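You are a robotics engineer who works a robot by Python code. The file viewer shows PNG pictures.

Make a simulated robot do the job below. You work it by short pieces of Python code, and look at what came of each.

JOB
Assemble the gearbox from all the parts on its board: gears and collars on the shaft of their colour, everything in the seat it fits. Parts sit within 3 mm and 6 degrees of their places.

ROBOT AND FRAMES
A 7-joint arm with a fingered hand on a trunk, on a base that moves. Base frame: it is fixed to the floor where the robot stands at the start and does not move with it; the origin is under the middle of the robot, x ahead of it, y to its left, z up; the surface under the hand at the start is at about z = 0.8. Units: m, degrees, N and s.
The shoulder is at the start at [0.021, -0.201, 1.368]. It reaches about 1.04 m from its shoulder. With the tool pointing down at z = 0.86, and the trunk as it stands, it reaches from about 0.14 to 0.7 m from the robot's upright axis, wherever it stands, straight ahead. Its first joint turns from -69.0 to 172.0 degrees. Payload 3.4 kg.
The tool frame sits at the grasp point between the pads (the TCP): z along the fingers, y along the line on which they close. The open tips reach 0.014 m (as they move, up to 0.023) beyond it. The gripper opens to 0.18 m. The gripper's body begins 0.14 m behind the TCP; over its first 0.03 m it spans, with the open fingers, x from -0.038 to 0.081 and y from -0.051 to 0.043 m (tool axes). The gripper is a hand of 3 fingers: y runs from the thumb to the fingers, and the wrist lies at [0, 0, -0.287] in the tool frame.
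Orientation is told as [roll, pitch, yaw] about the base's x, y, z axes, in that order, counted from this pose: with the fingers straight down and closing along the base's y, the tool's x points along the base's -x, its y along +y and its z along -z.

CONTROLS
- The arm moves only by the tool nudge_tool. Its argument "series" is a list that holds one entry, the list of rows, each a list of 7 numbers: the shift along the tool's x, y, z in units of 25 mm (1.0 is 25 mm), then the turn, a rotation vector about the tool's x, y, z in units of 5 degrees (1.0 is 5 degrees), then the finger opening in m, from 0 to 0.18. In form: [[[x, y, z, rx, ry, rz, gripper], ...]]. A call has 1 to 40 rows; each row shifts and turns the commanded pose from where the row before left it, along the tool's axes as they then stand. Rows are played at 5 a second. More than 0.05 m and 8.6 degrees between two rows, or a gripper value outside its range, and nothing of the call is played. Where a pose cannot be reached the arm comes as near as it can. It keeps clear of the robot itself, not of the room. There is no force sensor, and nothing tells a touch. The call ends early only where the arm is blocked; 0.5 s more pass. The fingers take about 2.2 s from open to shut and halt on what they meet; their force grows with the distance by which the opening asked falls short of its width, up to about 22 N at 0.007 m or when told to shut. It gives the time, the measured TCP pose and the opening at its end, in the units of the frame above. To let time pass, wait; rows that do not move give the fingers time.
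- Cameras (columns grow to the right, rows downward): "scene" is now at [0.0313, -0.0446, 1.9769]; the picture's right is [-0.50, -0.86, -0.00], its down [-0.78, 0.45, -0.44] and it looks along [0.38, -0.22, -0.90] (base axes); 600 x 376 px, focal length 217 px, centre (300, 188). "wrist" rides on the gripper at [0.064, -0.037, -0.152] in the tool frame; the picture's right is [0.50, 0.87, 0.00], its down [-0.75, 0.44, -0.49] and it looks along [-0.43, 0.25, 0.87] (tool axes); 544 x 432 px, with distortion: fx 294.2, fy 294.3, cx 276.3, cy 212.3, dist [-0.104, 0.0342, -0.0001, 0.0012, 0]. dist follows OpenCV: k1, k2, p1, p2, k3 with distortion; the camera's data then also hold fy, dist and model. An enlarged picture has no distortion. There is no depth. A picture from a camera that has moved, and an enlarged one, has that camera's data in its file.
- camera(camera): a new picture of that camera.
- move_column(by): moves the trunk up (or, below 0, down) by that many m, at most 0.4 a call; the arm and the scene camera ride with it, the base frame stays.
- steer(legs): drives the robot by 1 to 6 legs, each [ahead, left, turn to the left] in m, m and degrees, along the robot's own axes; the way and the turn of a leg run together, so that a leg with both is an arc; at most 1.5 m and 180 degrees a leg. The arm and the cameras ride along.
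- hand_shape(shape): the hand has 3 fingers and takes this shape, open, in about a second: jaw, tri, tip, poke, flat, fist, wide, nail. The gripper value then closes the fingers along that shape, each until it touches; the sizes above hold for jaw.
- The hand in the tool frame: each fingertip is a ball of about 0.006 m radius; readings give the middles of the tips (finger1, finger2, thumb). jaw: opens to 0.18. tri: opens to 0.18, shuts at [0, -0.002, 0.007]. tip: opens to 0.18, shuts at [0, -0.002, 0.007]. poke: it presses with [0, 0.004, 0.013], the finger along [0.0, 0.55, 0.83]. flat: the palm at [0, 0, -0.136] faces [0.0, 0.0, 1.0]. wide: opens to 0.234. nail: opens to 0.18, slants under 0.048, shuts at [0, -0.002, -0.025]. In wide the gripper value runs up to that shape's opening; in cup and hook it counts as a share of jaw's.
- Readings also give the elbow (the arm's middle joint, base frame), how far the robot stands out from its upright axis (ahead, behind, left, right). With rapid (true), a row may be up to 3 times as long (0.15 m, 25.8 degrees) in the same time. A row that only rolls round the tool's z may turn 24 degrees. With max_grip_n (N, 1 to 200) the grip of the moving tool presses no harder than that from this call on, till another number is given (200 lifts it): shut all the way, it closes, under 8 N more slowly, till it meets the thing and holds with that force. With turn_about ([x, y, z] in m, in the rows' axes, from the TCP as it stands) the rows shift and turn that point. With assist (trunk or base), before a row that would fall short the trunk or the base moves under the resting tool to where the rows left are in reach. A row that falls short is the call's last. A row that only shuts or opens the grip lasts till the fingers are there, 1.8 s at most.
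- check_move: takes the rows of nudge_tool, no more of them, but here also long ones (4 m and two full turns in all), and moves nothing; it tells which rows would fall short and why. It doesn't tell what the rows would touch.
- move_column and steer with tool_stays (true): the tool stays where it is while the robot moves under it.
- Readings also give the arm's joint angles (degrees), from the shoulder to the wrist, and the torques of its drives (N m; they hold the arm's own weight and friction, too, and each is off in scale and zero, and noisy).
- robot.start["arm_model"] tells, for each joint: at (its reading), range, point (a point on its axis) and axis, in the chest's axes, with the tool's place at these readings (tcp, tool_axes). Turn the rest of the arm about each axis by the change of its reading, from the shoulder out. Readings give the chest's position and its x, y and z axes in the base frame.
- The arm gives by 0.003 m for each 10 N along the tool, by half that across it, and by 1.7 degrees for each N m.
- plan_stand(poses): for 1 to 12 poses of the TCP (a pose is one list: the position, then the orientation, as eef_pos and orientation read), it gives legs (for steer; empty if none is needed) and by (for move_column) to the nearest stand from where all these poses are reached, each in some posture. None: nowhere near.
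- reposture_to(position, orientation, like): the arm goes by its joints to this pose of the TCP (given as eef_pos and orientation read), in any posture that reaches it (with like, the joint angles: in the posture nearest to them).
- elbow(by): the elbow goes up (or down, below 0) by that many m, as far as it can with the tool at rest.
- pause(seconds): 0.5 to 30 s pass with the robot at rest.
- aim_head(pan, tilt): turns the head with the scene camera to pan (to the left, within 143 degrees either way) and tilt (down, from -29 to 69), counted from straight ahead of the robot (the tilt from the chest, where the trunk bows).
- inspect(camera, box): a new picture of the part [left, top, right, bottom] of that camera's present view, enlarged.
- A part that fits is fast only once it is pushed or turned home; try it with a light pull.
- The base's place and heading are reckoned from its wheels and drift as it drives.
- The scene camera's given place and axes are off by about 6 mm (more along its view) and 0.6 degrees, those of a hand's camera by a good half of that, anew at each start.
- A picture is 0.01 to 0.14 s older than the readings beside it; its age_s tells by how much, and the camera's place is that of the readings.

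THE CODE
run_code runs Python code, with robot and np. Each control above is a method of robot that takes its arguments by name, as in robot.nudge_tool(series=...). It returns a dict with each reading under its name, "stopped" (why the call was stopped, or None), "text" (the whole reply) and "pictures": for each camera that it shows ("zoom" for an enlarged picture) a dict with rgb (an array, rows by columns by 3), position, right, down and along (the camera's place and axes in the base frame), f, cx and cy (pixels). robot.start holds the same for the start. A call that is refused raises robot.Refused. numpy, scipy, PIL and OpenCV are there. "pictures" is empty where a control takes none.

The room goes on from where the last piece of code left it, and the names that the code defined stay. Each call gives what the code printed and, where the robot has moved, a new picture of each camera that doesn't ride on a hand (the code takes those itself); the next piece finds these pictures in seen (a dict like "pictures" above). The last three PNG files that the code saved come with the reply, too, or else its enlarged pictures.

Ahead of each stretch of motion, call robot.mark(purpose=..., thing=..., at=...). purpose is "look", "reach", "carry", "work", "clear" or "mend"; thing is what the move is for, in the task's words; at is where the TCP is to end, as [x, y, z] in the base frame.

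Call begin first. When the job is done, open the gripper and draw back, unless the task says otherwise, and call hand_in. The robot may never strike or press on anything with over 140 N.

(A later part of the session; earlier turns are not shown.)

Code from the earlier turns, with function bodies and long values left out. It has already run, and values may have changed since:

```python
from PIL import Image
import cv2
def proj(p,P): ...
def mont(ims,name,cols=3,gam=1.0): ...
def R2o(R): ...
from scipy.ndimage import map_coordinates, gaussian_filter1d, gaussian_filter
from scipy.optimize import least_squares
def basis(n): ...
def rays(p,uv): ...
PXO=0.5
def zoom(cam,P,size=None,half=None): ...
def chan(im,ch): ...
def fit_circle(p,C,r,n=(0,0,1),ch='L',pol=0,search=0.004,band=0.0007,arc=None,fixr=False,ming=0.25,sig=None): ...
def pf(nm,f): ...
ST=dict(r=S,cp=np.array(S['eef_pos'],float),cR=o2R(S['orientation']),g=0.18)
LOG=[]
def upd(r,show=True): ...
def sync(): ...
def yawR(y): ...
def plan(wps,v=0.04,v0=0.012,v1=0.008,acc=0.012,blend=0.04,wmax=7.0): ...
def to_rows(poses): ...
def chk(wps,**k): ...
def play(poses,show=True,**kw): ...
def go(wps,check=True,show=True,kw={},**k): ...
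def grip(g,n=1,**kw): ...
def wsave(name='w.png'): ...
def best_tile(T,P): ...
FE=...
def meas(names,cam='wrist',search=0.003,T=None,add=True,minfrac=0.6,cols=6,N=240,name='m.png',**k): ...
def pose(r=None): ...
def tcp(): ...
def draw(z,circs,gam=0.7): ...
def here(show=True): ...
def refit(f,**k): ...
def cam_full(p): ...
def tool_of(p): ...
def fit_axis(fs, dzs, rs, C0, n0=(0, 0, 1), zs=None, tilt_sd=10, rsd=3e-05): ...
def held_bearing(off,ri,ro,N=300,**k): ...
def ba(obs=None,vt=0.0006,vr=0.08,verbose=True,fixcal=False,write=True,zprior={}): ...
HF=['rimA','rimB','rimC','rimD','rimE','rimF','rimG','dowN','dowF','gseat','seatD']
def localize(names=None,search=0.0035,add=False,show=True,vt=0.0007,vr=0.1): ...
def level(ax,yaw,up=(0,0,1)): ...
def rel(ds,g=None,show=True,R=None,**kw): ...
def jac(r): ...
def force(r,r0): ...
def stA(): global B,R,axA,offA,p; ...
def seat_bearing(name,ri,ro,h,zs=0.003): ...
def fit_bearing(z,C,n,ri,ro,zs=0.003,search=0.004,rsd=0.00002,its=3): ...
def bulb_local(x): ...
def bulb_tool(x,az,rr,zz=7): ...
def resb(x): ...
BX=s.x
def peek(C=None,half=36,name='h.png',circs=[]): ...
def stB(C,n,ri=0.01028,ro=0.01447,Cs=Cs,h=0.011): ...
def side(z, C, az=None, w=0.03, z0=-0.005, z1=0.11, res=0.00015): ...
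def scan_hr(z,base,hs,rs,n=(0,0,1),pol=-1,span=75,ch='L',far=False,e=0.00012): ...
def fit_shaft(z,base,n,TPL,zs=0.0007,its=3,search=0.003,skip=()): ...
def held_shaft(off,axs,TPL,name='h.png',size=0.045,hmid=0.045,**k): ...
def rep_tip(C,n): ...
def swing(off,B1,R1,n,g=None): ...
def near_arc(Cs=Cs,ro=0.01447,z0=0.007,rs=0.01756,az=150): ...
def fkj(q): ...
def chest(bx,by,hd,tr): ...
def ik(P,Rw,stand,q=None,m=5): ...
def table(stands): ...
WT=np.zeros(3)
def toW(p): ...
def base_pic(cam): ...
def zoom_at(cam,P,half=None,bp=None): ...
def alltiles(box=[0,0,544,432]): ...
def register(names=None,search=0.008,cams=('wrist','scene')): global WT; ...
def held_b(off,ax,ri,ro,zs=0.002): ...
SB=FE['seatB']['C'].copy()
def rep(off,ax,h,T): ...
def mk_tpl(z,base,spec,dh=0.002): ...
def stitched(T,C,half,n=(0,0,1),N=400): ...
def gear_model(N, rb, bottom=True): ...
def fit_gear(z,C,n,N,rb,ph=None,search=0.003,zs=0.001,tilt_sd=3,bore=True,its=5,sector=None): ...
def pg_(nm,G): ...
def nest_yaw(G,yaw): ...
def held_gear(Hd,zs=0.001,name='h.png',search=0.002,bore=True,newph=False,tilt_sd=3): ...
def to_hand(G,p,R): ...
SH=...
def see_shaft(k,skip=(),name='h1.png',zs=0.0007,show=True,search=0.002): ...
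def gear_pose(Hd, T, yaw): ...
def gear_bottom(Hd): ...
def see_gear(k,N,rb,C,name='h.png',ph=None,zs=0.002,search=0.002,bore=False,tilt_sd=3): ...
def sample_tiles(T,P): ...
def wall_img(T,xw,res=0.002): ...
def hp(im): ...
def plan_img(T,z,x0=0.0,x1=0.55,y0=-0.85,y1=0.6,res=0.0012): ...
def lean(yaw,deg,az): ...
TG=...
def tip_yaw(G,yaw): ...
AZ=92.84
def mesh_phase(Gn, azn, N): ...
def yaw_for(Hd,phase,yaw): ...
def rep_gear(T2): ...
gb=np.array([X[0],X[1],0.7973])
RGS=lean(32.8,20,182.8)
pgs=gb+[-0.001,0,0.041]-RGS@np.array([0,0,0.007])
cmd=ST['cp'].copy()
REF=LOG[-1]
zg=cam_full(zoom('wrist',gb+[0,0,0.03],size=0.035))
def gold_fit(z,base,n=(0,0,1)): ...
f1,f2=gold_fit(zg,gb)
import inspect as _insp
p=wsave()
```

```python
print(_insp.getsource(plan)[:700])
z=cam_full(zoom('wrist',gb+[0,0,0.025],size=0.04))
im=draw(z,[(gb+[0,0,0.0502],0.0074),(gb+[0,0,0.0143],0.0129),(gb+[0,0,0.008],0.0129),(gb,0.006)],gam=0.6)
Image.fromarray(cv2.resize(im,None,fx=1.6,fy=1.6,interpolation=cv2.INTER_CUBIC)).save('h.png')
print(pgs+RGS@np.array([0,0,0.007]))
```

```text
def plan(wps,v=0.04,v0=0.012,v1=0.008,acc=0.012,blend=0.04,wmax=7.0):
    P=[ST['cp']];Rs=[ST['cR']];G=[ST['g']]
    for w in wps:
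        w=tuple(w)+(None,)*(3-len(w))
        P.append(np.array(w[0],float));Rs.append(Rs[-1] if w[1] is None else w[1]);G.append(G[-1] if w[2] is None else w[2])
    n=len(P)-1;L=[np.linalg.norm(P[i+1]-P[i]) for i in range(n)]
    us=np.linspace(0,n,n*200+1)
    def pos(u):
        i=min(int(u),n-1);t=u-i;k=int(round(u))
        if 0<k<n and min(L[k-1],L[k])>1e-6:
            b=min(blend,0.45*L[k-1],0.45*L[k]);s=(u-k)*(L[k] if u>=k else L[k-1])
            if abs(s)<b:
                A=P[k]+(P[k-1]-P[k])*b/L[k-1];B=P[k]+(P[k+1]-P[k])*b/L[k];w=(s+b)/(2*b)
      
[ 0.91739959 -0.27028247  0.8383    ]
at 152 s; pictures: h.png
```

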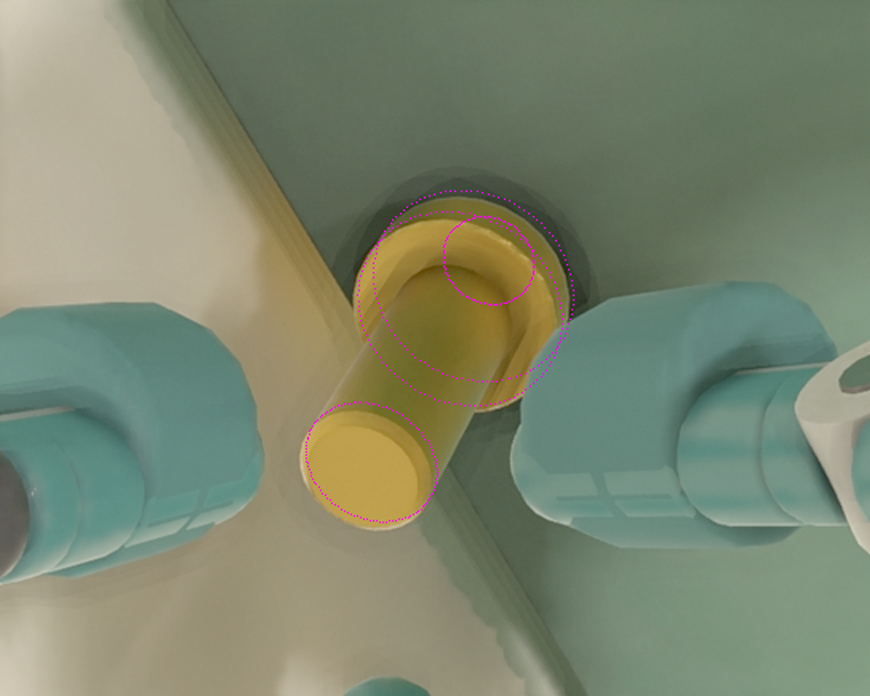

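```python
gb=np.array([0.9190,-0.2699,0.7973])
pgs=gb+np.array([-0.001,0,0.041])-RGS@np.array([0,0,0.007])
robot.mark(purpose='reach',thing='gold shaft',at=[float(x) for x in pgs])
r=go([(pgs+[0,0,0.019],RGS,0.026),(pgs,RGS,0.024)],v=0.012,v0=0.008,v1=0.005,blend=0.008)
print(force(LOG[-1],REF));p,R=here()
z=cam_full(zoom('wrist',gb+[0,0,0.03],size=0.04))
Image.fromarray(cv2.resize(draw(z,[(gb+[0,0,0.0502],0.0074),(gb+[0,0,0.0143],0.0129)],gam=0.6),None,fx=1.6,fy=1.6,interpolation=cv2.INTER_CUBIC)).save('h.png')
f1=fit_circle(z,gb+[0,0,0.0502],0.0074,ch='RB',pol=-1,search=0.004,band=0.0005);pf('top',f1)
print('ball centre',np.round((p+R@[0,0,0.007])*1000,1))
```

```text
t 154.0 pos [0.9125, -0.2635, 0.8462] ori [-10.5, -17.4, 34.3] w 0.0239 stopped None
  cmd-meas mm [ 3.1 -6.5 -1.3] tips [[0.0162, 0.0095, 0.0066], [-0.0162, 0.0093, 0.0069], [0.0001, -0.0188, 0.0077]] q [100.8, 6.9, -108.8, 55.2, 88.5, -63.5, -71.3] elbow [0.4956, -0.4557, 1.1706] tq [31.4, 1.09, 7.19, -2.04, -0.53, 0.15, -0.03]
[ 0.6  0.1 -1.1]
tcp [ 917.   -269.89  846.46] [-10.53 -17.34  34.39]
top [ 920.78 -269.26  847.5 ] r 7.46 rms 0.099 frac 0.88
ball centre [ 919.4 -269.8  839.9]
at 154 s; pictures: scene, h.png
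```

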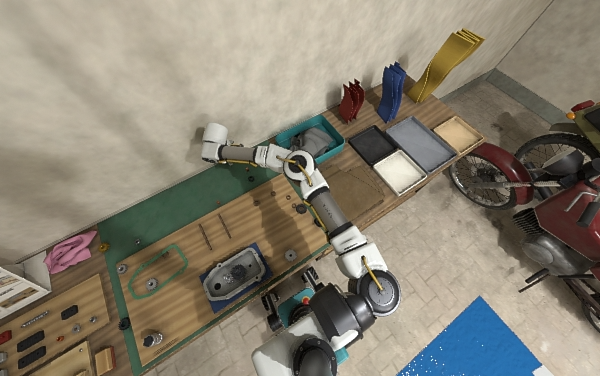

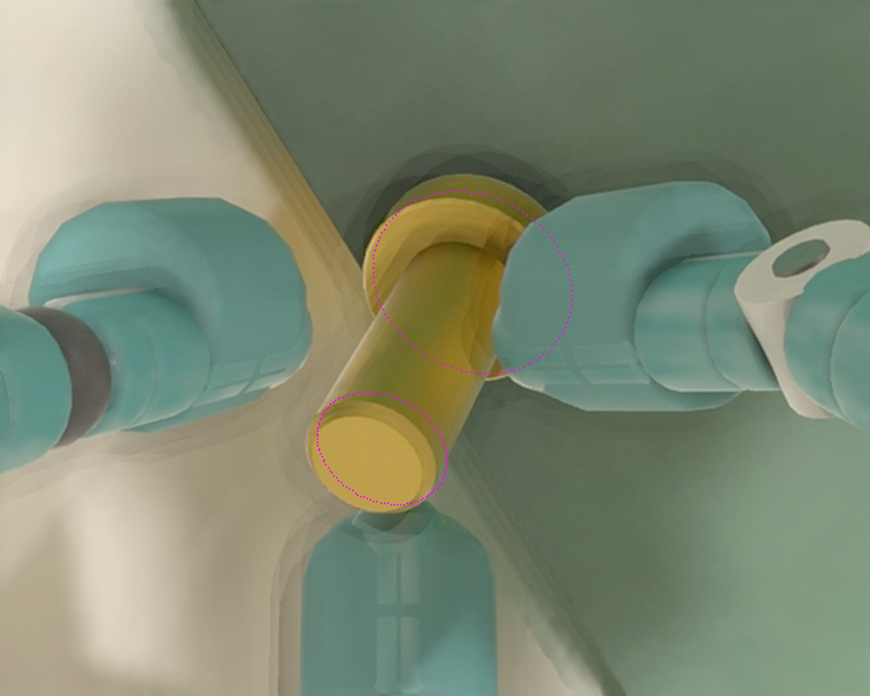

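```python
r=grip(0.0,max_grip_n=16)
z=cam_full(zoom('wrist',gb+[0,0,0.03],size=0.04));print(force(LOG[-1],REF))
Image.fromarray(cv2.resize(draw(z,[],gam=0.6),None,fx=1.6,fy=1.6,interpolation=cv2.INTER_CUBIC)).save('h.png')
```

```text
t 155.3 pos [0.9123, -0.2633, 0.8464] ori [-10.5, -17.4, 34.3] w 0.0121 stopped None
  cmd-meas mm [ 4.7 -6.6  0.1] tips [[0.0096, 0.0064, 0.0071], [-0.0095, 0.0065, 0.007], [-0.0001, -0.0105, 0.0057]] q [100.8, 6.9, -108.8, 55.2, 88.5, -63.5, -71.3] elbow [0.4923, -0.454, 1.1744] tq [31.51, 1.0, 7.53, -2.25, -0.73, 0.27, -0.03]
[-0.1  0.1 -1.3]
at 155 s; pictures: scene, h.png
```

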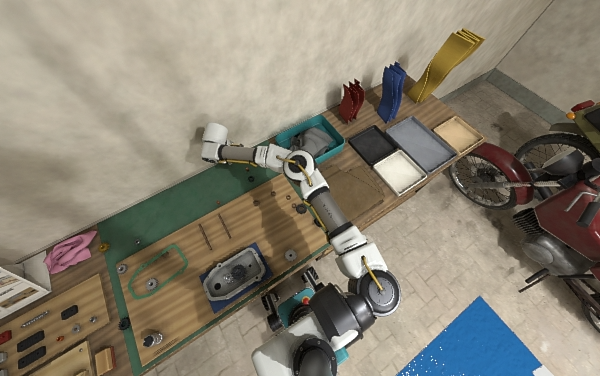

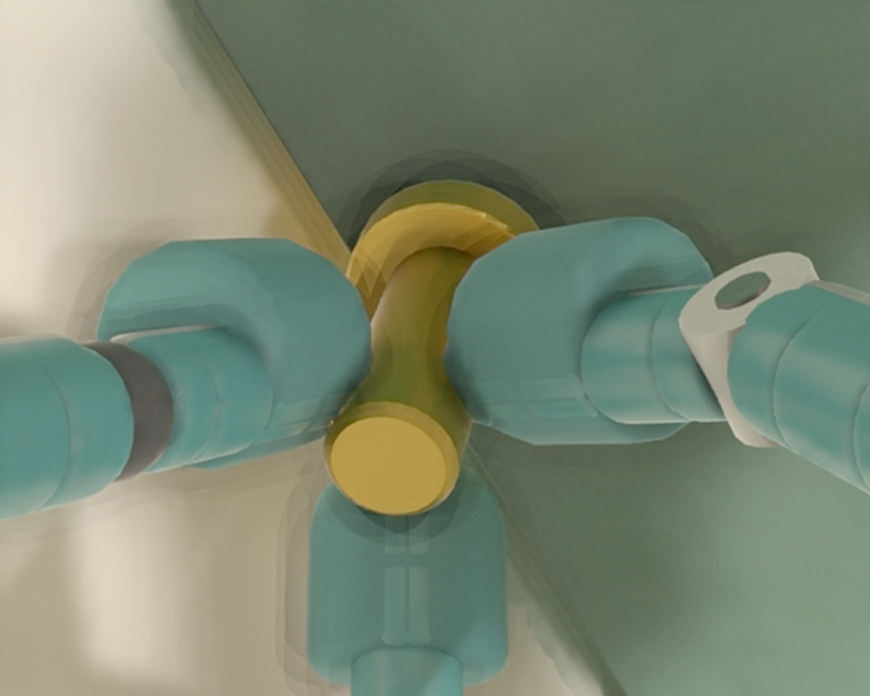

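```python
robot.mark(purpose='carry',thing='gold shaft',at=[0.387,-0.159,0.872])
p0=ST['cp'].copy()
r=go([(p0+[-0.002,0,0.02],None,0.0),(p0+[-0.04,0.008,0.07],None,0.0)],v=0.03,v0=0.008,v1=0.015,blend=0.015)
p,R=here()
z=cam_full(zoom('wrist',p+R@[0,0,0.02],size=0.04))
Image.fromarray(cv2.resize(draw(z,[],gam=0.6),None,fx=1.6,fy=1.6,interpolation=cv2.INTER_CUBIC)).save('h.png')
```

```text
t 156.8 pos [0.8711, -0.2562, 0.9179] ori [-10.5, -17.4, 34.3] w 0.0121 stopped None
  cmd-meas mm [ 5.9 -5.7 -1.4] tips [[0.0096, 0.0064, 0.0071], [-0.0095, 0.0065, 0.007], [-0.0001, -0.0105, 0.0057]] q [108.7, 12.9, -107.9, 71.1, 89.0, -68.2, -62.9] elbow [0.4873, -0.4957, 1.2245] tq [30.86, 0.95, 9.26, -3.09, -0.67, 0.13, -0.1]
tcp [ 874.88 -263.25  916.96] [-10.51 -17.33  34.28]
at 157 s; pictures: scene, h.png
```

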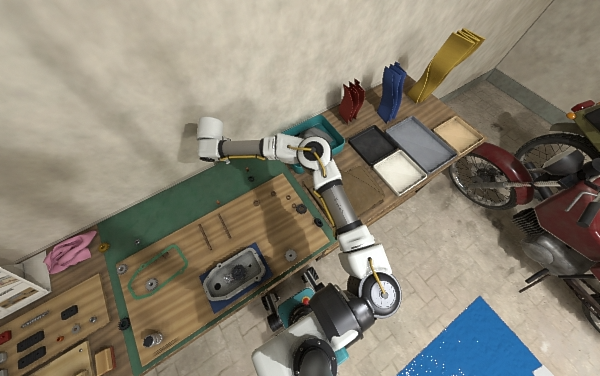

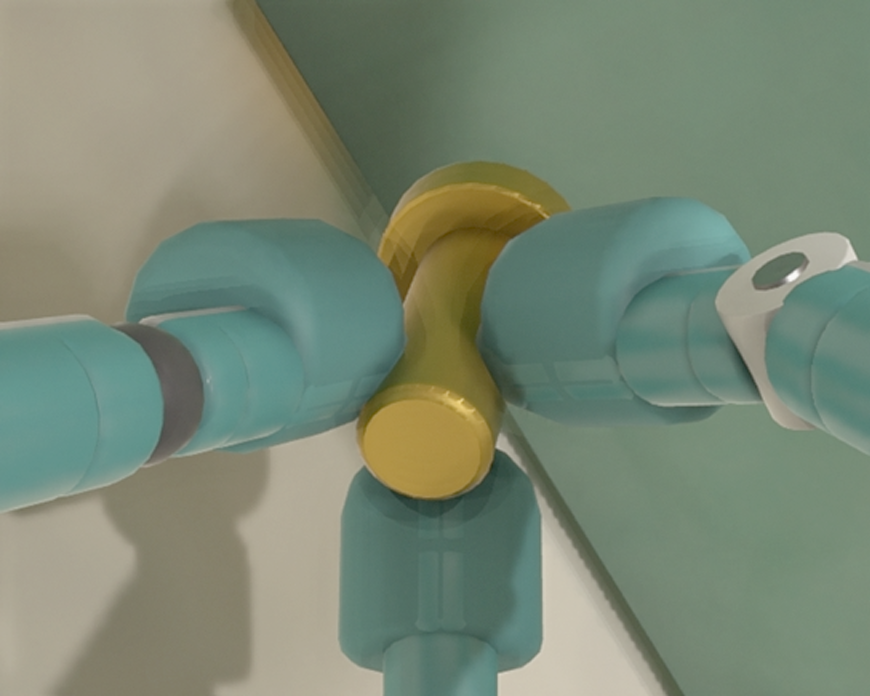

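```python
zh=z;zu=[f2['pic'],f1['pic']];ims=[]
for q in zu:
    d=q['position']-gb;az=np.degrees(np.arctan2(d[1],d[0]))
    fb=fit_circle(q,gb+[0,0,0.008],0.013,ch='RB',pol=-1,search=0.0,arc=[az-50,az+50],band=0.0012);pf('fl bottom',fb)
    fb=fit_circle(q,fb['C'],0.013,ch='RB',pol=-1,search=0.0,arc=[az-60,az+60],band=0.0004,fixr=True);pf('fl bottom',fb)
    ft=fit_circle(q,gb+[0,0,0.0146],0.013,ch='RB',pol=-1,search=0.003,arc=[az-130,az+70],band=0.0004);pf('fl top',ft)
    tp=fit_circle(q,gb+[0,0,0.0506],0.0064,ch='L',pol=-1,search=0.003,band=0.0004);pf('top face',tp)
    ims.append(draw(q,[(f['C'],f['r']) for f in(fb,ft,tp)],gam=0.6))
mont([cv2.resize(i,None,fx=1.5,fy=1.5,interpolation=cv2.INTER_CUBIC) for i in ims],'h.png',cols=2)
print(SH['S']['T']);print(SH['B']['T'])
```

```text
fl bottom [ 919.4  -269.62  805.3 ] r 12.94 rms 0.036 frac 1.0
fl bottom [ 919.46 -269.58  805.3 ] r 13.0 rms 0.037 frac 1.0
fl top [ 919.25 -269.77  811.9 ] r 12.89 rms 0.053 frac 0.78
top face [ 919.77 -268.72  847.9 ] r 6.47 rms 0.102 frac 0.5
fl bottom [ 920.72 -269.32  805.3 ] r 13.12 rms 0.037 frac 0.7
fl bottom [ 920.65 -269.42  805.3 ] r 13.0 rms 0.033 frac 0.67
fl top [ 920.54 -269.58  811.9 ] r 12.98 rms 0.038 frac 0.46
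top face [ 921.45 -268.78  847.9 ] r 6.35 rms 0.062 frac 0.98
[(0.0634, 0.00494, -1, False), (0.0514, 0.00593, -1, False), (0.0395, 0.00694, -1, False), (0.0274, 0.00796, -1, False), (0.0121, 0.01144, 0, False), (0.078, 0.00492, 0, True)]
[(0.064, 0.00845, -1, False), (0.052, 0.00995, -1, False), (0.0401, 0.01097, -1, False), (0.028, 0.01192, -1, False), (0.0133, 0.01512, 0, False), (0.078, 0.0083, 0, True)]
at 157 s; pictures: h.png
```

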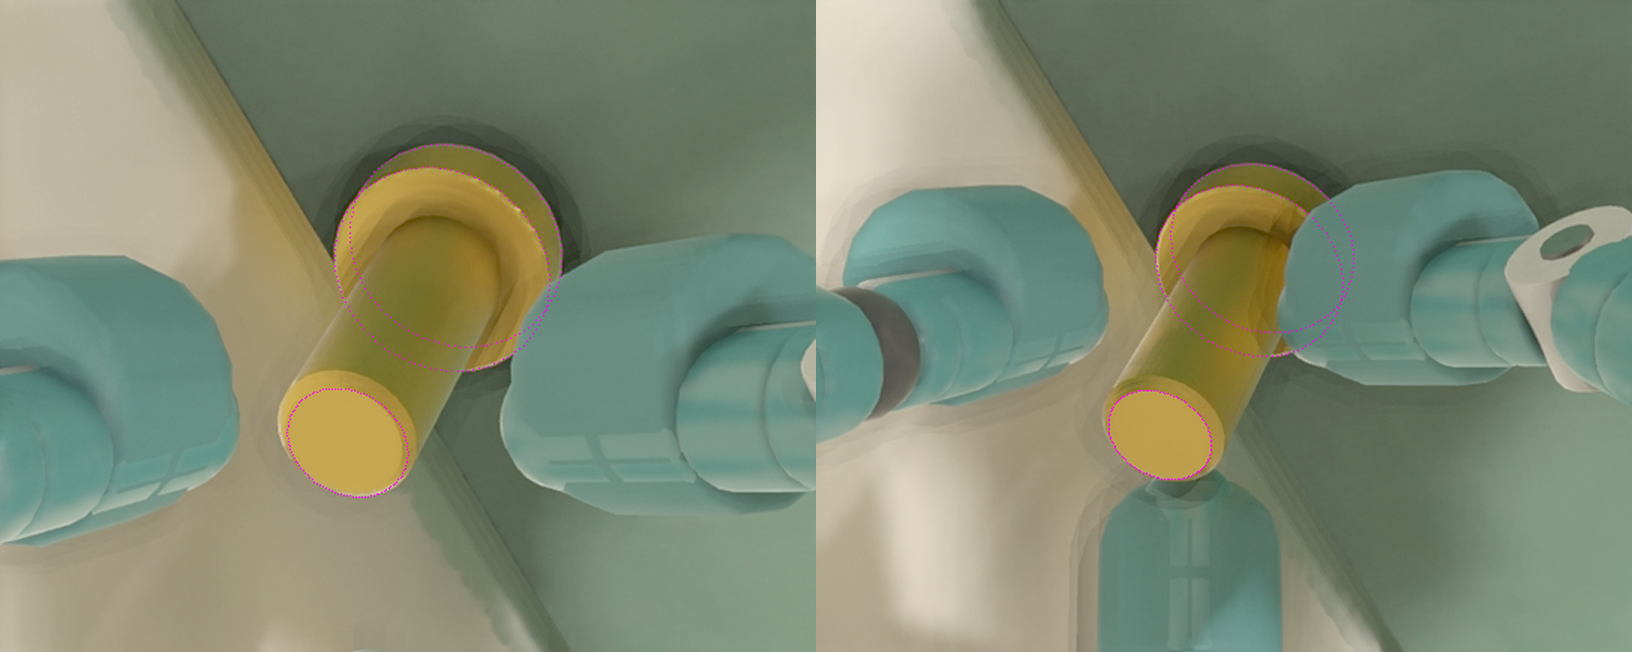

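```python
q=zu[1];c0=fb['C'].copy()
def hcoax(f):
    d=f['C']-q['position'];t=((c0-q['position'])[:2]@d[:2])/(d[:2]@d[:2]);X=q['position']+t*d
    return X[2]-0.7973,f['r']*t,np.round((X-c0)[:2]*1000,2)
print(hcoax(ft),hcoax(tp))
hT,rT,_=hcoax(tp);hF,rF,_=hcoax(ft)
def held_gold(off,axs,name='h.png',search=0.0015,z=None):
    p,R=ST['cp'],ST['cR']
    if z is None: z=cam_full(zoom('wrist',p+R@[0,0,0.02],size=0.04))
    p,R=tool_of(z);B=p+R@off;n=R@axs;G0=p+R@np.array([0,0.0004,0.0066])
    for it in range(3):
        a,b,n=basis(n);d=z['position']-B;az=np.degrees(np.arctan2(d@b,d@a));s=search if it==0 else 0
        fs=[fit_circle(z,B+hT*n,rT,n=n,ch='L',pol=-1,search=s,band=0.0004),
            fit_circle(z,B+hF*n,0.0129,n=n,ch='RB',pol=-1,search=s,arc=[az-75,az+45],band=0.0004,fixr=True),
            fit_circle(z,B+0.008*n,0.013,n=n,ch='RB',pol=-1,search=s,arc=[az-50,az+50],band=0.0004,fixr=True)]
        DD=[rays(z,f['uv']) for f in fs];pos=z['position']
        def un(x):
            m=n+x[3]*a+x[4]*b;return B+x[:3],m/np.linalg.norm(m)
        def res(x):
            C,m=un(x);o=[]
            for k,(d,h,r_) in enumerate(zip(DD,(hT,hF,0.008),(rT,rF,0.013))):
                c=C+h*m;X=pos+d*(((c-pos)@m)/(d@m))[:,None];o.append((np.linalg.norm(X-c,axis=1)-r_-x[5+k])/0.0002)
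            o.append(x[5:]/0.00003);o.append(np.cross(G0-C,m)/0.0004)
            return np.concatenate(o)
        s=least_squares(res,np.zeros(8),x_scale=[.001]*3+[.01]*2+[.0001]*3);B,n=un(s.x)
    Image.fromarray(cv2.resize(draw(z,[(B+hT*n,rT,n),(B+hF*n,rF,n),(B+0.008*n,0.013,n),(B,0.006,n)],gam=0.6),None,fx=1.5,fy=1.5,interpolation=cv2.INTER_CUBIC)).save(name)
    print('tip in hand',np.round(R.T@(B-p)*1000,2),'axis',np.round(np.degrees(R.T@n)[:2],2),'rms',np.round(s.fun[:-6].std()*0.2,3),'dr',np.round(s.x[5:]*1000,2),'grip miss',np.round(s.fun[-3:]*0.4,2),[round(f['frac'],2) for f in fs],'h grip',round((G0-B)@n*1000,1))
    return R.T@(B-p),R.T@n
p,R=tool_of(zh)
# first guess from the picture: top centre and grip centre
best=[]
n0=np.array([0,0,1.])+0.25*(-R[:,2]-[0,0,1]);n0/=np.linalg.norm(n0)
axG=R.T@n0;offG=np.array([0,0.0004,0.0066])-0.0426*axG
offG,axG=held_gold(offG,axG,search=0.004,z=zh)
```

```text
(np.float64(0.01432570760683316), np.float64(0.013004174442924971), array([ 0.03, -0.04])) (np.float64(0.05176314105248825), np.float64(0.006288766007804033), array([-0.01,  0.01]))
tip in hand [11.27  3.56 46.07] axis [-14.24  -4.85] rms 0.131 dr [ 0.03 -0.01  0.01] grip miss [ 0.83 -0.74  0.11] [np.float64(0.64), np.float64(0.15), np.float64(0.34)] h grip 41.2
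at 157 s; pictures: h.png
```

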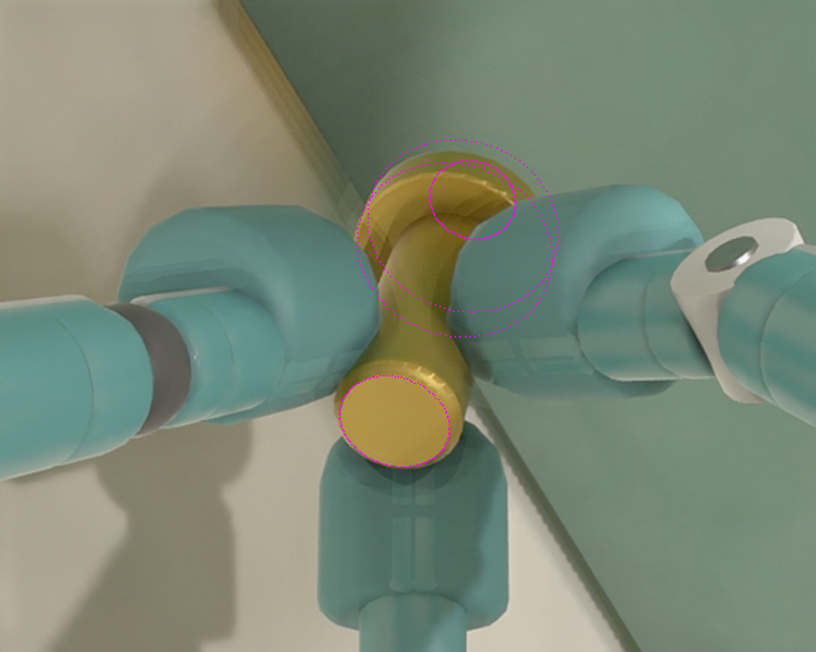

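```python
def gold_coarse(z,off,axs,rng=8,stp=0.4):
    p,R=tool_of(z);B=p+R@off;n=R@axs;T=B+hT*n;a,b,n=basis(n);I=chan(z['rgb'],'RB');best=(-1e9,)
    d=z['position']-B;az=np.arctan2(d@b,d@a)
    for ta in np.radians(np.arange(-rng,rng+.01,stp)):
        for tb in np.radians(np.arange(-rng,rng+.01,stp)):
            m=n+ta*a+tb*b;aa,bb,m=basis(m);sc=0
            for h,r_,s0,s1 in((hF,0.013,-60,45),(0.008,0.013,-45,45)):
                th=az+np.radians(np.arange(s0,s1,4.));D=np.cos(th)[:,None]*aa+np.sin(th)[:,None]*bb;c=T+(h-hT)*m
                f=lambda Q:map_coordinates(I,(proj(z,Q)-PXO)[:,::-1].T,order=1,mode='nearest')
                g=f(c+D*(r_-0.0003))-f(c+D*(r_+0.0003));sc+=(np.sign(g)*np.sqrt(np.abs(g))).mean()
            if sc>best[0]: best=(sc,m)
    m=best[1];return R.T@(T-hT*m-p),R.T@m
o_,a_=gold_coarse(zh,offG,axG);print(o_,np.degrees(a_[:2]))
offG,axG=held_gold(o_,a_,search=0,z=zh)
```

```text
[0.00892673 0.00335221 0.046635  ] [-11.64748631  -4.62250426]
tip in hand [ 8.82  3.92 47.31] axis [-11.83  -5.04] rms 0.055 dr [-0.01  0.02 -0.01] grip miss [ 0.23 -0.08  0.03] [np.float64(0.68), np.float64(0.58), np.float64(0.88)] h grip 41.8
at 157 s; pictures: h.png
```

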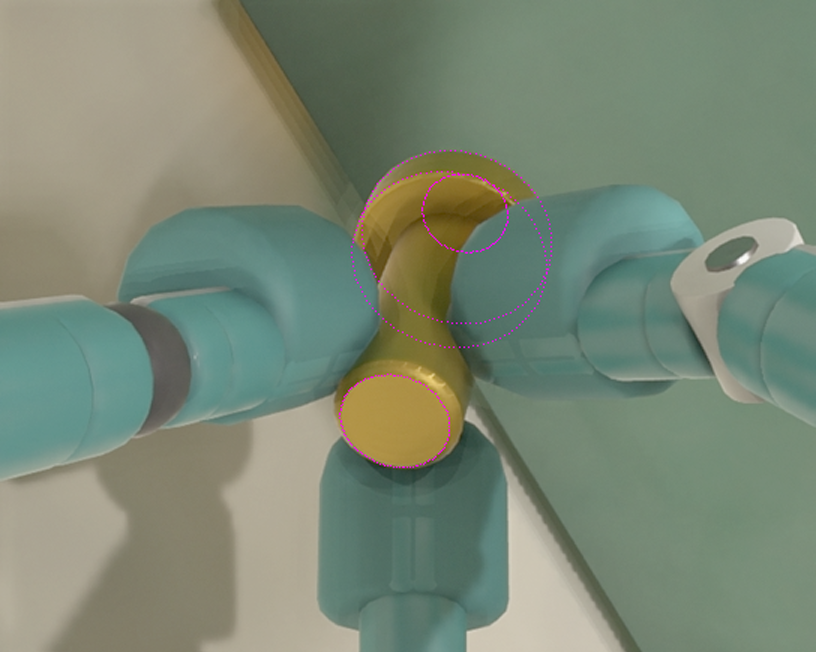

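```python
GS=np.array(FE['gseat']['C']);print(GS,SB,BX)
def pads(p,R,rr):
    return [p+bulb_tool(BX,az,rr)@R.T for az in(30,150,-90)]
def clear_report(p,R,rr):
    out=[]
    u=np.array([np.cos(np.radians(AZ)),np.sin(np.radians(AZ))]);w=np.array([u[1],-u[0]])
    for P in pads(p,R,rr):
        d=P[:,:2]-SB[:2];rad=np.linalg.norm(d,axis=1);h=(P[:,2]-SB[2])*1000
        rs=np.where(h<18.6,28.8,np.where(h<30.6,11.9,np.where(h<42.6,11,10)))
        over=rad<0.0288
        out.append((round(P[:,2].min()*1000,1),round((rad*1000-rs).min(),1),round((h[over].min()-18.6) if over.any() else 99,1),np.round(np.linalg.norm(P[P[:,2]<0.8626,:2]-GS[:2],axis=1).max()*1000 if (P[:,2]<0.8626).any() else 0,1)))
    return out
for yw in(-10,2.84,15):
    Rg=level(axG,yw);pg=GS-[0,0,0.008]-Rg@offG
    print(yw,np.round(pg*1000,1),np.round(R2o(Rg),1),clear_report(pg,Rg,11.2),clear_report(pg,Rg,17))
Rg=level(axG,2.84);pg=GS-[0,0,0.008]-Rg@offG
print(chk([(ST['cp']+[-0.1,0.03,0.04],None),(pg+[0.05,0,0.07],Rg),(pg+[0,0,0.04],Rg),(pg,Rg)]))
```

```text
[ 0.38697022 -0.15916817  0.8376356 ] [ 0.38463124 -0.11325109  0.83763669] [ 5.18175038e-01  7.57916940e+00  1.22331595e+01  1.14278446e+01
  6.69776242e+00 -1.63578095e+01  7.70080559e+00 -7.79587164e-07]
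-10 [ 385.9 -158.6  877.9] [ -5.2 -11.9  -9.5] [(np.float64(853.4), np.float64(0.0), np.float64(0.5), np.float64(25.8)), (np.float64(861.3), np.float64(22.0), 99, np.float64(25.9)), (np.float64(860.2), np.float64(41.5), 99, np.float64(27.5))] [(np.float64(852.2), np.float64(-2.6), np.float64(-2.6), np.float64(31.5)), (np.float64(862.1), np.float64(23.4), 99, np.float64(31.1)), (np.float64(860.7), np.float64(47.4), 99, np.float64(33.2))]
2.84 [ 385.8 -158.9  877.9] [ -5.2 -11.9   3.4] [(np.float64(853.4), np.float64(4.1), 99, np.float64(25.8)), (np.float64(861.3), np.float64(16.8), np.float64(25.1), np.float64(25.9)), (np.float64(860.2), np.float64(41.9), 99, np.float64(27.5))] [(np.float64(852.2), np.float64(2.8), np.float64(4.1), np.float64(31.5)), (np.float64(862.1), np.float64(17.2), np.float64(26.5), np.float64(31.1)), (np.float64(860.7), np.float64(47.7), 99, np.float64(33.2))]
15 [ 385.7 -159.1  877.9] [ -5.2 -11.9  15.5] [(np.float64(853.4), np.float64(7.9), 99, np.float64(25.8)), (np.float64(861.3), np.float64(11.8), np.float64(7.3), np.float64(25.9)), (np.float64(860.2), np.float64(41.6), 99, np.float64(27.5))] [(np.float64(852.2), np.float64(7.7), 99, np.float64(31.5)), (np.float64(862.1), np.float64(11.0), np.float64(7.1), np.float64(31.1)), (np.float64(860.7), np.float64(47.3), 99, np.float64(33.2))]
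every row is in reach
at 157 s; pictures: scene
```

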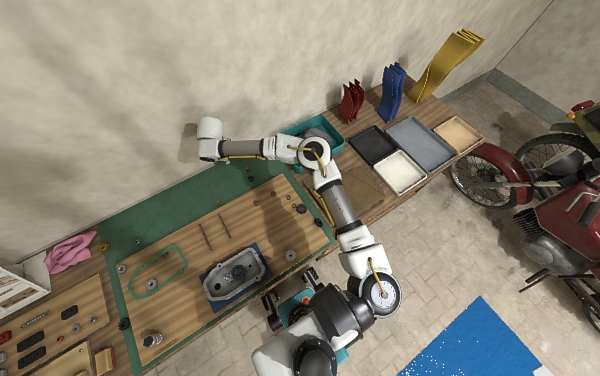

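```python
Rg=level(axG,10);pg=GS-[0,0,0.008]-Rg@offG
p0=ST['cp'].copy()
r=go([(np.array([0.76,-0.235,0.945]),lean(28,16,178),0.0),(pg+[0.012,-0.003,0.062],Rg,0.0),(pg+[0,0,0.024],Rg,0.0)],v=0.042,v0=0.015,v1=0.007,blend=0.03)
p,R=localize();REF=LOG[-1]
offG,axG=held_gold(offG,axG,search=0.001)
def rep_gold():
    p,R=ST['cp'],ST['cR'];B=p+R@offG;print('tip - seat',np.round((B-GS)*1000,2),'tilt',np.round(np.degrees((R@axG)[:2]),2));return B
B=rep_gold();w=wsave()
```

```text
t 161.0 pos [0.3807, -0.1526, 0.9026] ori [-4.9, -11.9, 10.7] w 0.0124 stopped None
  cmd-meas mm [ 5.1 -6.4 -0.7] tips [[0.0096, 0.0064, 0.0071], [-0.0075, 0.0046, 0.0071], [-0.0001, -0.0105, 0.0057]] q [124.2, 6.2, -101.1, 142.3, 93.8, -74.5, 33.5] elbow [0.4545, -0.4489, 1.323] tq [17.13, 3.91, 7.2, -1.93, -0.59, -0.07, -0.14]
loc {'rimA': 0.3, 'rimB': 0.1, 'rimD': 0.2, 'rimE': 0.1, 'rimG': 0.3, 'dowN': 0.2, 'dowF': 0.1} dv [0.8 0.9 1.1] [ 0.08  0.02 -0.01] 
 tcp [ 384.42 -158.39  901.39] [ -4.94 -11.77  10.73]
tip in hand [ 7.9   3.61 47.15] axis [-9.35 -5.02] rms 0.124 dr [ 0.08 -0.06  0.06] grip miss [ 0.61 -1.06  0.01] [np.float64(0.47), np.float64(0.55), np.float64(0.86)] h grip 41.4
tip - seat [-0.59  0.68 15.86] tilt [-2.3  -0.59]
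at 161 s; pictures: scene, h.png, w.png
```

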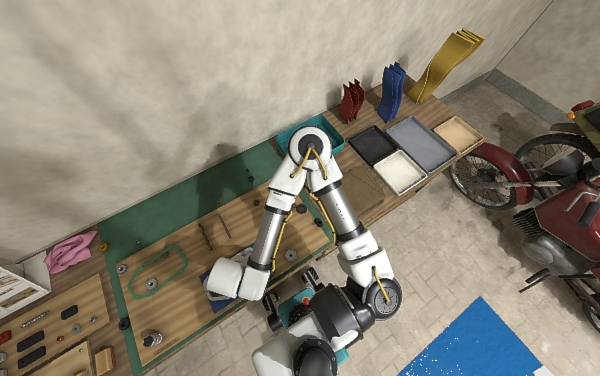

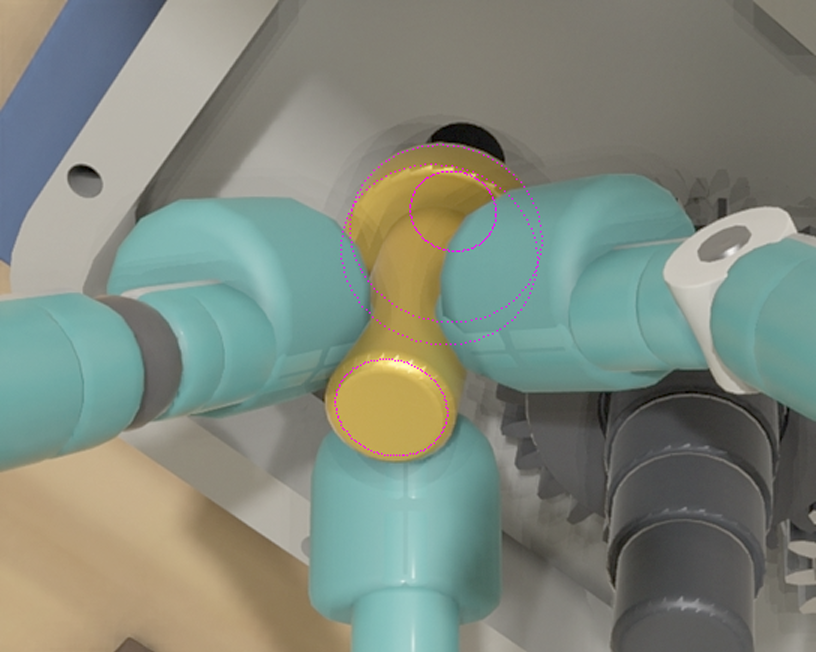

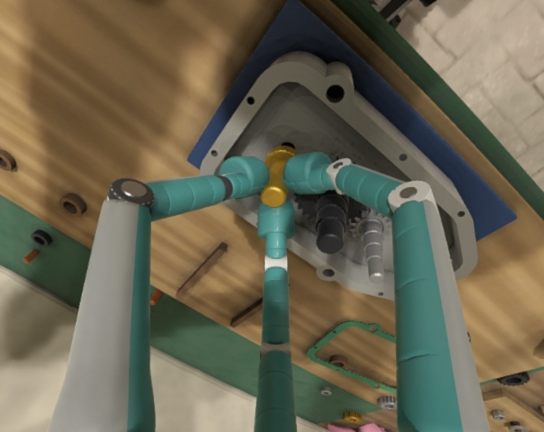

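```python
q=zu[1];d=q['position']-c0;az=np.degrees(np.arctan2(d[1],d[0]))
fo=fit_circle(q,np.array([c0[0],c0[1],0.7973+0.0505]),0.00745,ch='RB',pol=-1,search=0.001,arc=[az+100,az+260],band=0.0005);pf('outer',fo);print(hcoax(fo))
hO,rO,_=hcoax(fo)
def held_gold(off,axs,name='h.png',search=0.0015,z=None,G_=(0,0.0004,0.0066),gsd=0.0006,face=True):
    p,R=ST['cp'],ST['cR']
    if z is None: z=cam_full(zoom('wrist',p+R@[0,0,0.02],size=0.04))
    p,R=tool_of(z);B=p+R@off;n=R@axs;G0=p+R@np.array(G_)
    for it in range(3):
        a,b,n=basis(n);d=z['position']-B;az=np.degrees(np.arctan2(d@b,d@a));s=search if it==0 else 0
        fs=[fit_circle(z,B+hO*n,rO,n=n,ch='RB',pol=-1,search=s,arc=[az+95,az+265],band=0.0005),
            fit_circle(z,B+hF*n,0.013,n=n,ch='RB',pol=-1,search=s,arc=[az-100,az-50],band=0.0004,fixr=True) if False else fit_circle(z,B+hF*n,0.0129,n=n,ch='RB',pol=-1,search=0,arc=[az-75,az+45],band=0.0004,fixr=True),
            fit_circle(z,B+0.008*n,0.013,n=n,ch='RB',pol=-1,search=0,arc=[az-55,az+55],band=0.0005,fixr=True)]
        DD=[rays(z,f['uv']) for f in fs];pos=z['position']
        def un(x):
            m=n+x[3]*a+x[4]*b;return B+x[:3],m/np.linalg.norm(m)
        def res(x):
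            C,m=un(x);o=[]
            for k,(d,h,r_,sd) in enumerate(zip(DD,(hO,hF,0.008),(rO,rF,0.013),(2e-4,6e-4,2e-4))):
                c=C+h*m;X=pos+d*(((c-pos)@m)/(d@m))[:,None];o.append((np.linalg.norm(X-c,axis=1)-r_-x[5+k])/sd)
            o.append(x[5:]/0.00003);o.append(np.cross(G0-C,m)/gsd)
            return np.concatenate(o)
        s=least_squares(res,np.zeros(8),x_scale=[.001]*3+[.01]*2+[.0001]*3);B,n=un(s.x)
    Image.fromarray(cv2.resize(draw(z,[(B+hO*n,rO,n),(B+hF*n,rF,n),(B+0.008*n,0.013,n),(B,0.006,n)],gam=0.6),None,fx=1.5,fy=1.5,interpolation=cv2.INTER_CUBIC)).save(name)
    print('tip in hand',np.round(R.T@(B-p)*1000,2),'axis',np.round(np.degrees(R.T@n)[:2],2),'rms',np.round(s.fun[:-6].std()*0.2,3),'dr',np.round(s.x[5:]*1000,2),'axis at grip',np.round(R.T@(B+n*((G0-B)@n)-p)*1000,2),[round(f['frac'],2) for f in fs],'h grip',round((G0-B)@n*1000,1))
    return R.T@(B-p),R.T@n
held_gold(np.array([8.82,3.92,47.31])/1000,a_,z=zh,search=0.0005,name='h1.png')
for gsd in(0.0003,0.002,0.0008):
    o2,a2=held_gold(offG,axG,gsd=gsd)
```

```text
outer [ 921.13 -269.05  847.8 ] r 6.88 rms 0.069 frac 0.96
(np.float64(0.05118947728534573), np.float64(0.00683951880426275), array([-0.,  0.]))
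tip in hand [ 8.73  4.03 47.42] axis [-11.64  -5.32] rms 0.042 dr [ 0.  0. -0.] axis at grip [0.22 0.14 6.58] [np.float64(0.91), np.float64(0.58), np.float64(0.85)] h grip 41.9
tip in hand [ 8.38  3.55 46.88] axis [-10.7   -5.01] rms 0.128 dr [ 0.12 -0.01  0.  ] axis at grip [ 0.68 -0.05  6.51] [np.float64(1.0), np.float64(0.5), np.float64(0.82)] h grip 41.3
tip in hand [ 9.56  2.17 38.12] axis [-6.72 -6.09] rms 0.084 dr [ 0.03 -0.03  0.02] axis at grip [ 5.75 -1.28  6.1 ] [np.float64(1.0), np.float64(0.52), np.float64(0.8)] h grip 32.4
tip in hand [ 8.95  2.87 42.52] axis [-8.67 -5.56] rms 0.101 dr [ 0.07 -0.02  0.01] axis at grip [ 3.36 -0.72  6.19] [np.float64(1.0), np.float64(0.52), np.float64(0.82)] h grip 36.9
at 161 s; pictures: h1.png, h.png
```

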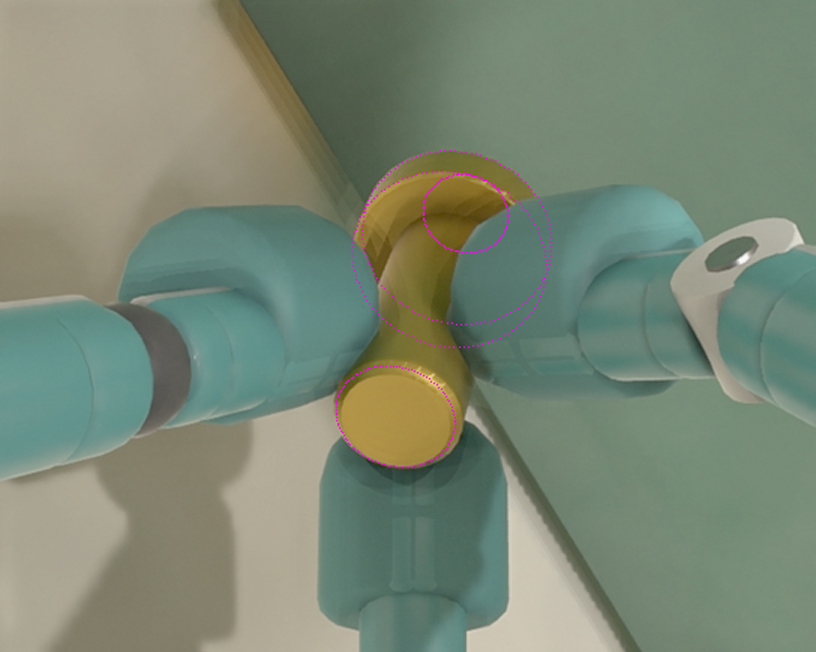

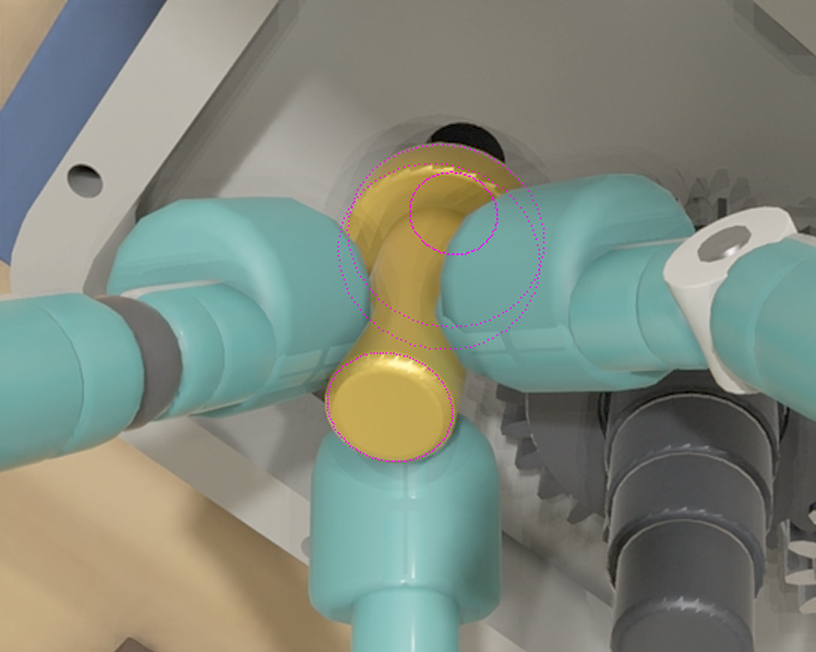

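```python
def tool_rect(z,C,half,N=700):
    p,R=tool_of(z);al=np.array([-0.43,0.25,0.87]);al/=np.linalg.norm(al);ri=np.array([0.5,0.87,0]);ri-=al*(ri@al);ri/=np.linalg.norm(ri);dn=np.cross(al,ri)
    s=np.linspace(-half,half,N);V,U=np.meshgrid(s,s,indexing='ij');P=p+(np.array(C)+U[...,None]*ri+V[...,None]*dn)@R.T
    uv=proj(z,P).astype(np.float32)-PXO;return cv2.remap(z['rgb'],uv[...,0],uv[...,1],cv2.INTER_CUBIC)
p,R=ST['cp'],ST['cR'];z=cam_full(zoom('wrist',p+R@[0,0,0.02],size=0.04))
A=tool_rect(zh,[0,0,0.02],0.03);B_=tool_rect(z,[0,0,0.02],0.03)
ea=cv2.Canny(np.clip(chan(A,'RB')*2+60,0,255).astype(np.uint8),40,90)>0
C_=(255*(B_/255.)**.6).astype(np.uint8);C_[ea]=(255,0,255)
mont([(255*(A/255.)**.6).astype(np.uint8),C_],'h.png',cols=2)
```

```text
at 161 s; pictures: h.png
```

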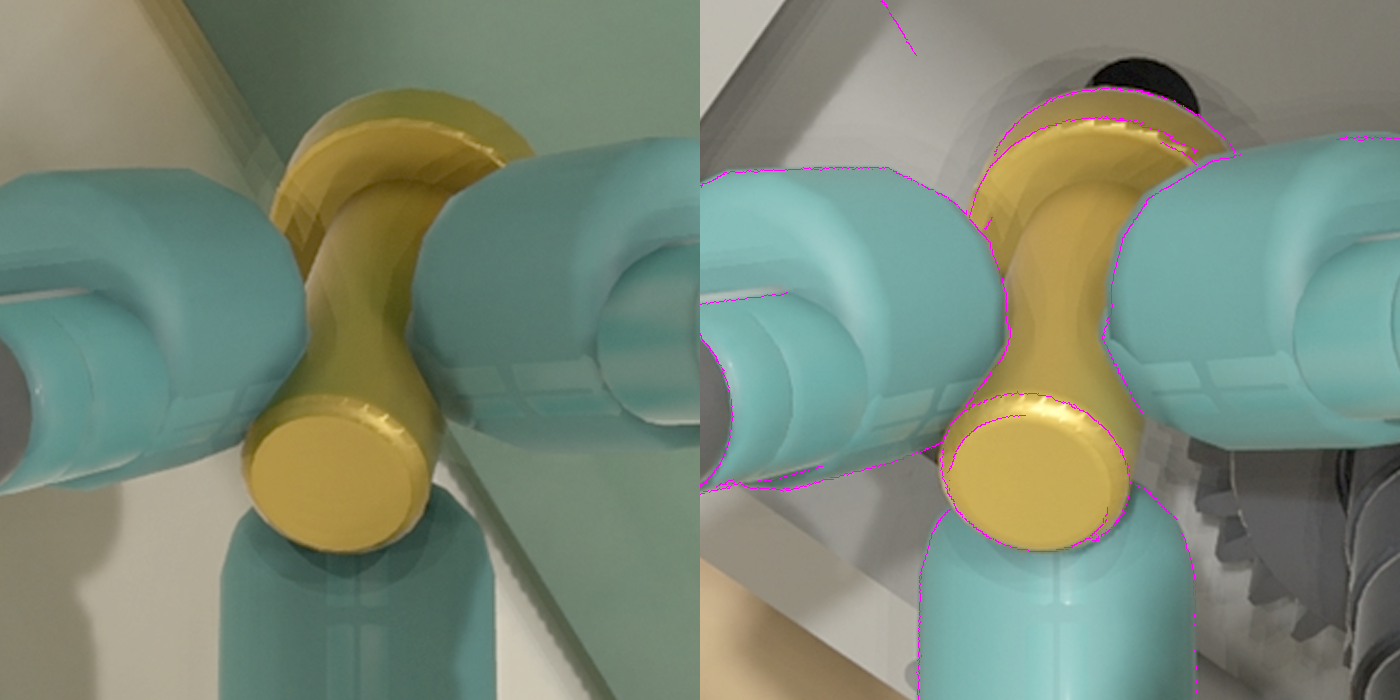

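```python
offG=np.array([8.78,3.97,47.36])/1000;axG=np.array([np.radians(-11.7),np.radians(-5.2),0]);axG[2]=-np.sqrt(1-axG@axG)
B=rep_gold()
Rg=level(axG,ST['cR'])
r=play(swing(offG,GS+[0,0,0.0035],Rg,3))
p,R=localize();B=rep_gold();print(force(LOG[-1],REF));REF=LOG[-1]
```

```text
tip - seat [-1.45  0.86 15.44] tilt [ 0.08 -0.36]
t 162.0 pos [0.3834, -0.1529, 0.8897] ori [-5.2, -12.3, 10.8] w 0.0124 stopped None
  cmd-meas mm [ 2.4 -6.  -0.2] tips [[0.0096, 0.0064, 0.0071], [-0.0075, 0.0046, 0.0071], [-0.0001, -0.0105, 0.0057]] q [123.2, 5.3, -102.9, 142.2, 91.5, -74.3, 34.4] elbow [0.4576, -0.4407, 1.3158] tq [17.11, 2.97, 7.2, -1.82, -0.6, -0.05, -0.02]
loc {'rimA': 0.3, 'rimB': 0.1, 'rimD': 0.2, 'rimE': 0.1, 'rimG': 0.3, 'dowN': 0.2, 'dowF': 0.1} dv [1.9 0.9 1.8] [0.05 0.02 0.01] 
 tcp [ 386.52 -157.96  889.79] [ -5.25 -12.05  10.74]
tip - seat [0.94 1.09 3.84] tilt [-0.25 -0.12]
[ 0.  -0.1  0.3]
at 162 s; pictures: scene, 2454_zoom.png, 2456_zoom.png, 2458_zoom.png
```

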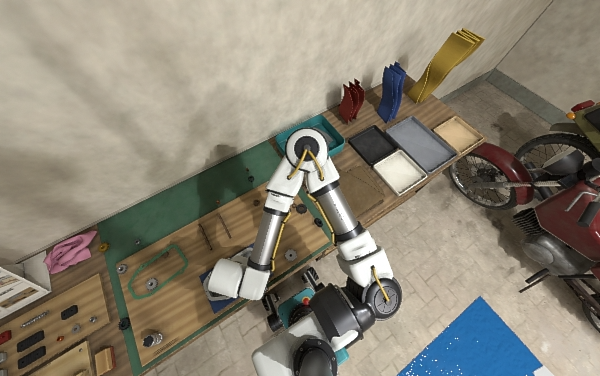

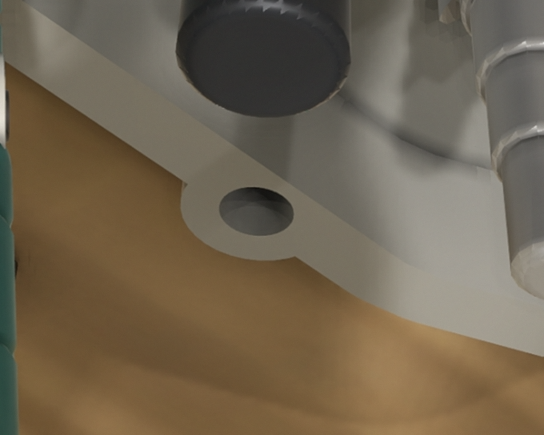

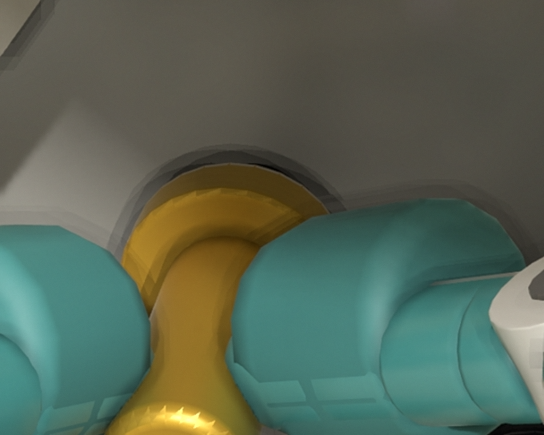

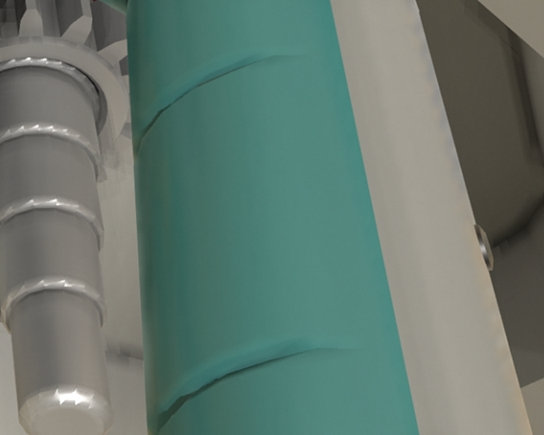

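```python
r=rel([[-0.9,-1.05,-1.3],[-0.9,-1.05,-2.6]],show=False)
p,R=localize();B=rep_gold();print(force(LOG[-1],REF));w=wsave()
```

```text
loc {'rimA': 0.4, 'rimB': 0.1, 'rimD': 0.2, 'rimE': 0.2, 'rimG': 0.4, 'dowN': 0.2, 'dowF': 0.1} dv [1.9 0.4 0.5] [ 0.07 -0.04  0.02] 
 tcp [ 385.67 -159.46  886.89] [ -5.27 -12.05  10.76]
tip - seat [ 0.08 -0.43  0.94] tilt [-0.26 -0.09]
[ 0.3  0.1 -0.7]
at 163 s; pictures: scene, w.png
```

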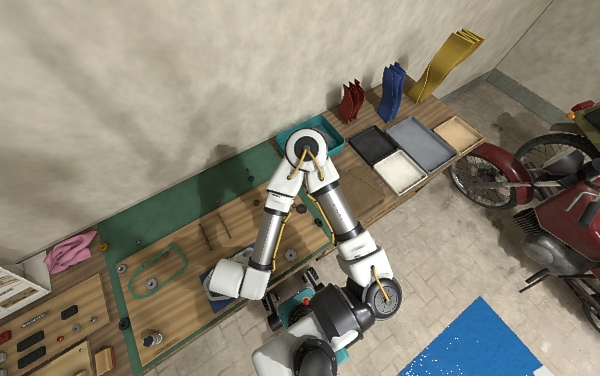

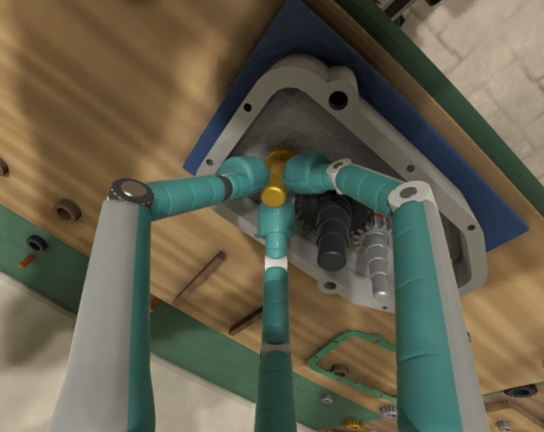

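```python
REF=LOG[-1]
r=rel([[-0.05,0.3,-1.2],[-0.05,0.35,-2.5],[-0.05,0.35,-3.8]],show=False);cmd=(ST['cp'].copy(),ST['cR'].copy())
p,R=localize();B=rep_gold();print(force(LOG[-1],REF),np.round((cmd[0]-p)*1000,2))
z=cam_full(zoom('wrist',p+R@[0,0,0.02],size=0.04))
B_=tool_rect(z,[0,0,0.02],0.03);C_=(255*(B_/255.)**.6).astype(np.uint8);C_[ea]=(255,0,255);Image.fromarray(C_).save('h.png')
```

```text
loc {'rimA': 0.4, 'rimB': 0.1, 'rimC': 0.3, 'rimD': 0.2, 'rimE': 0.2, 'rimG': 0.3, 'dowN': 0.2, 'dowF': 0.1} dv [ 1.   1.3 -0.3] [ 0.07 -0.05  0.08] 
 tcp [ 385.53 -158.94  883.66] [ -5.26 -12.04  10.79]
tip - seat [-0.06  0.1  -2.29] tilt [-0.25 -0.1 ]
[-0.1  0.4 -0.4] [ 0.09 -0.17 -0.57]
at 164 s; pictures: scene, h.png
```

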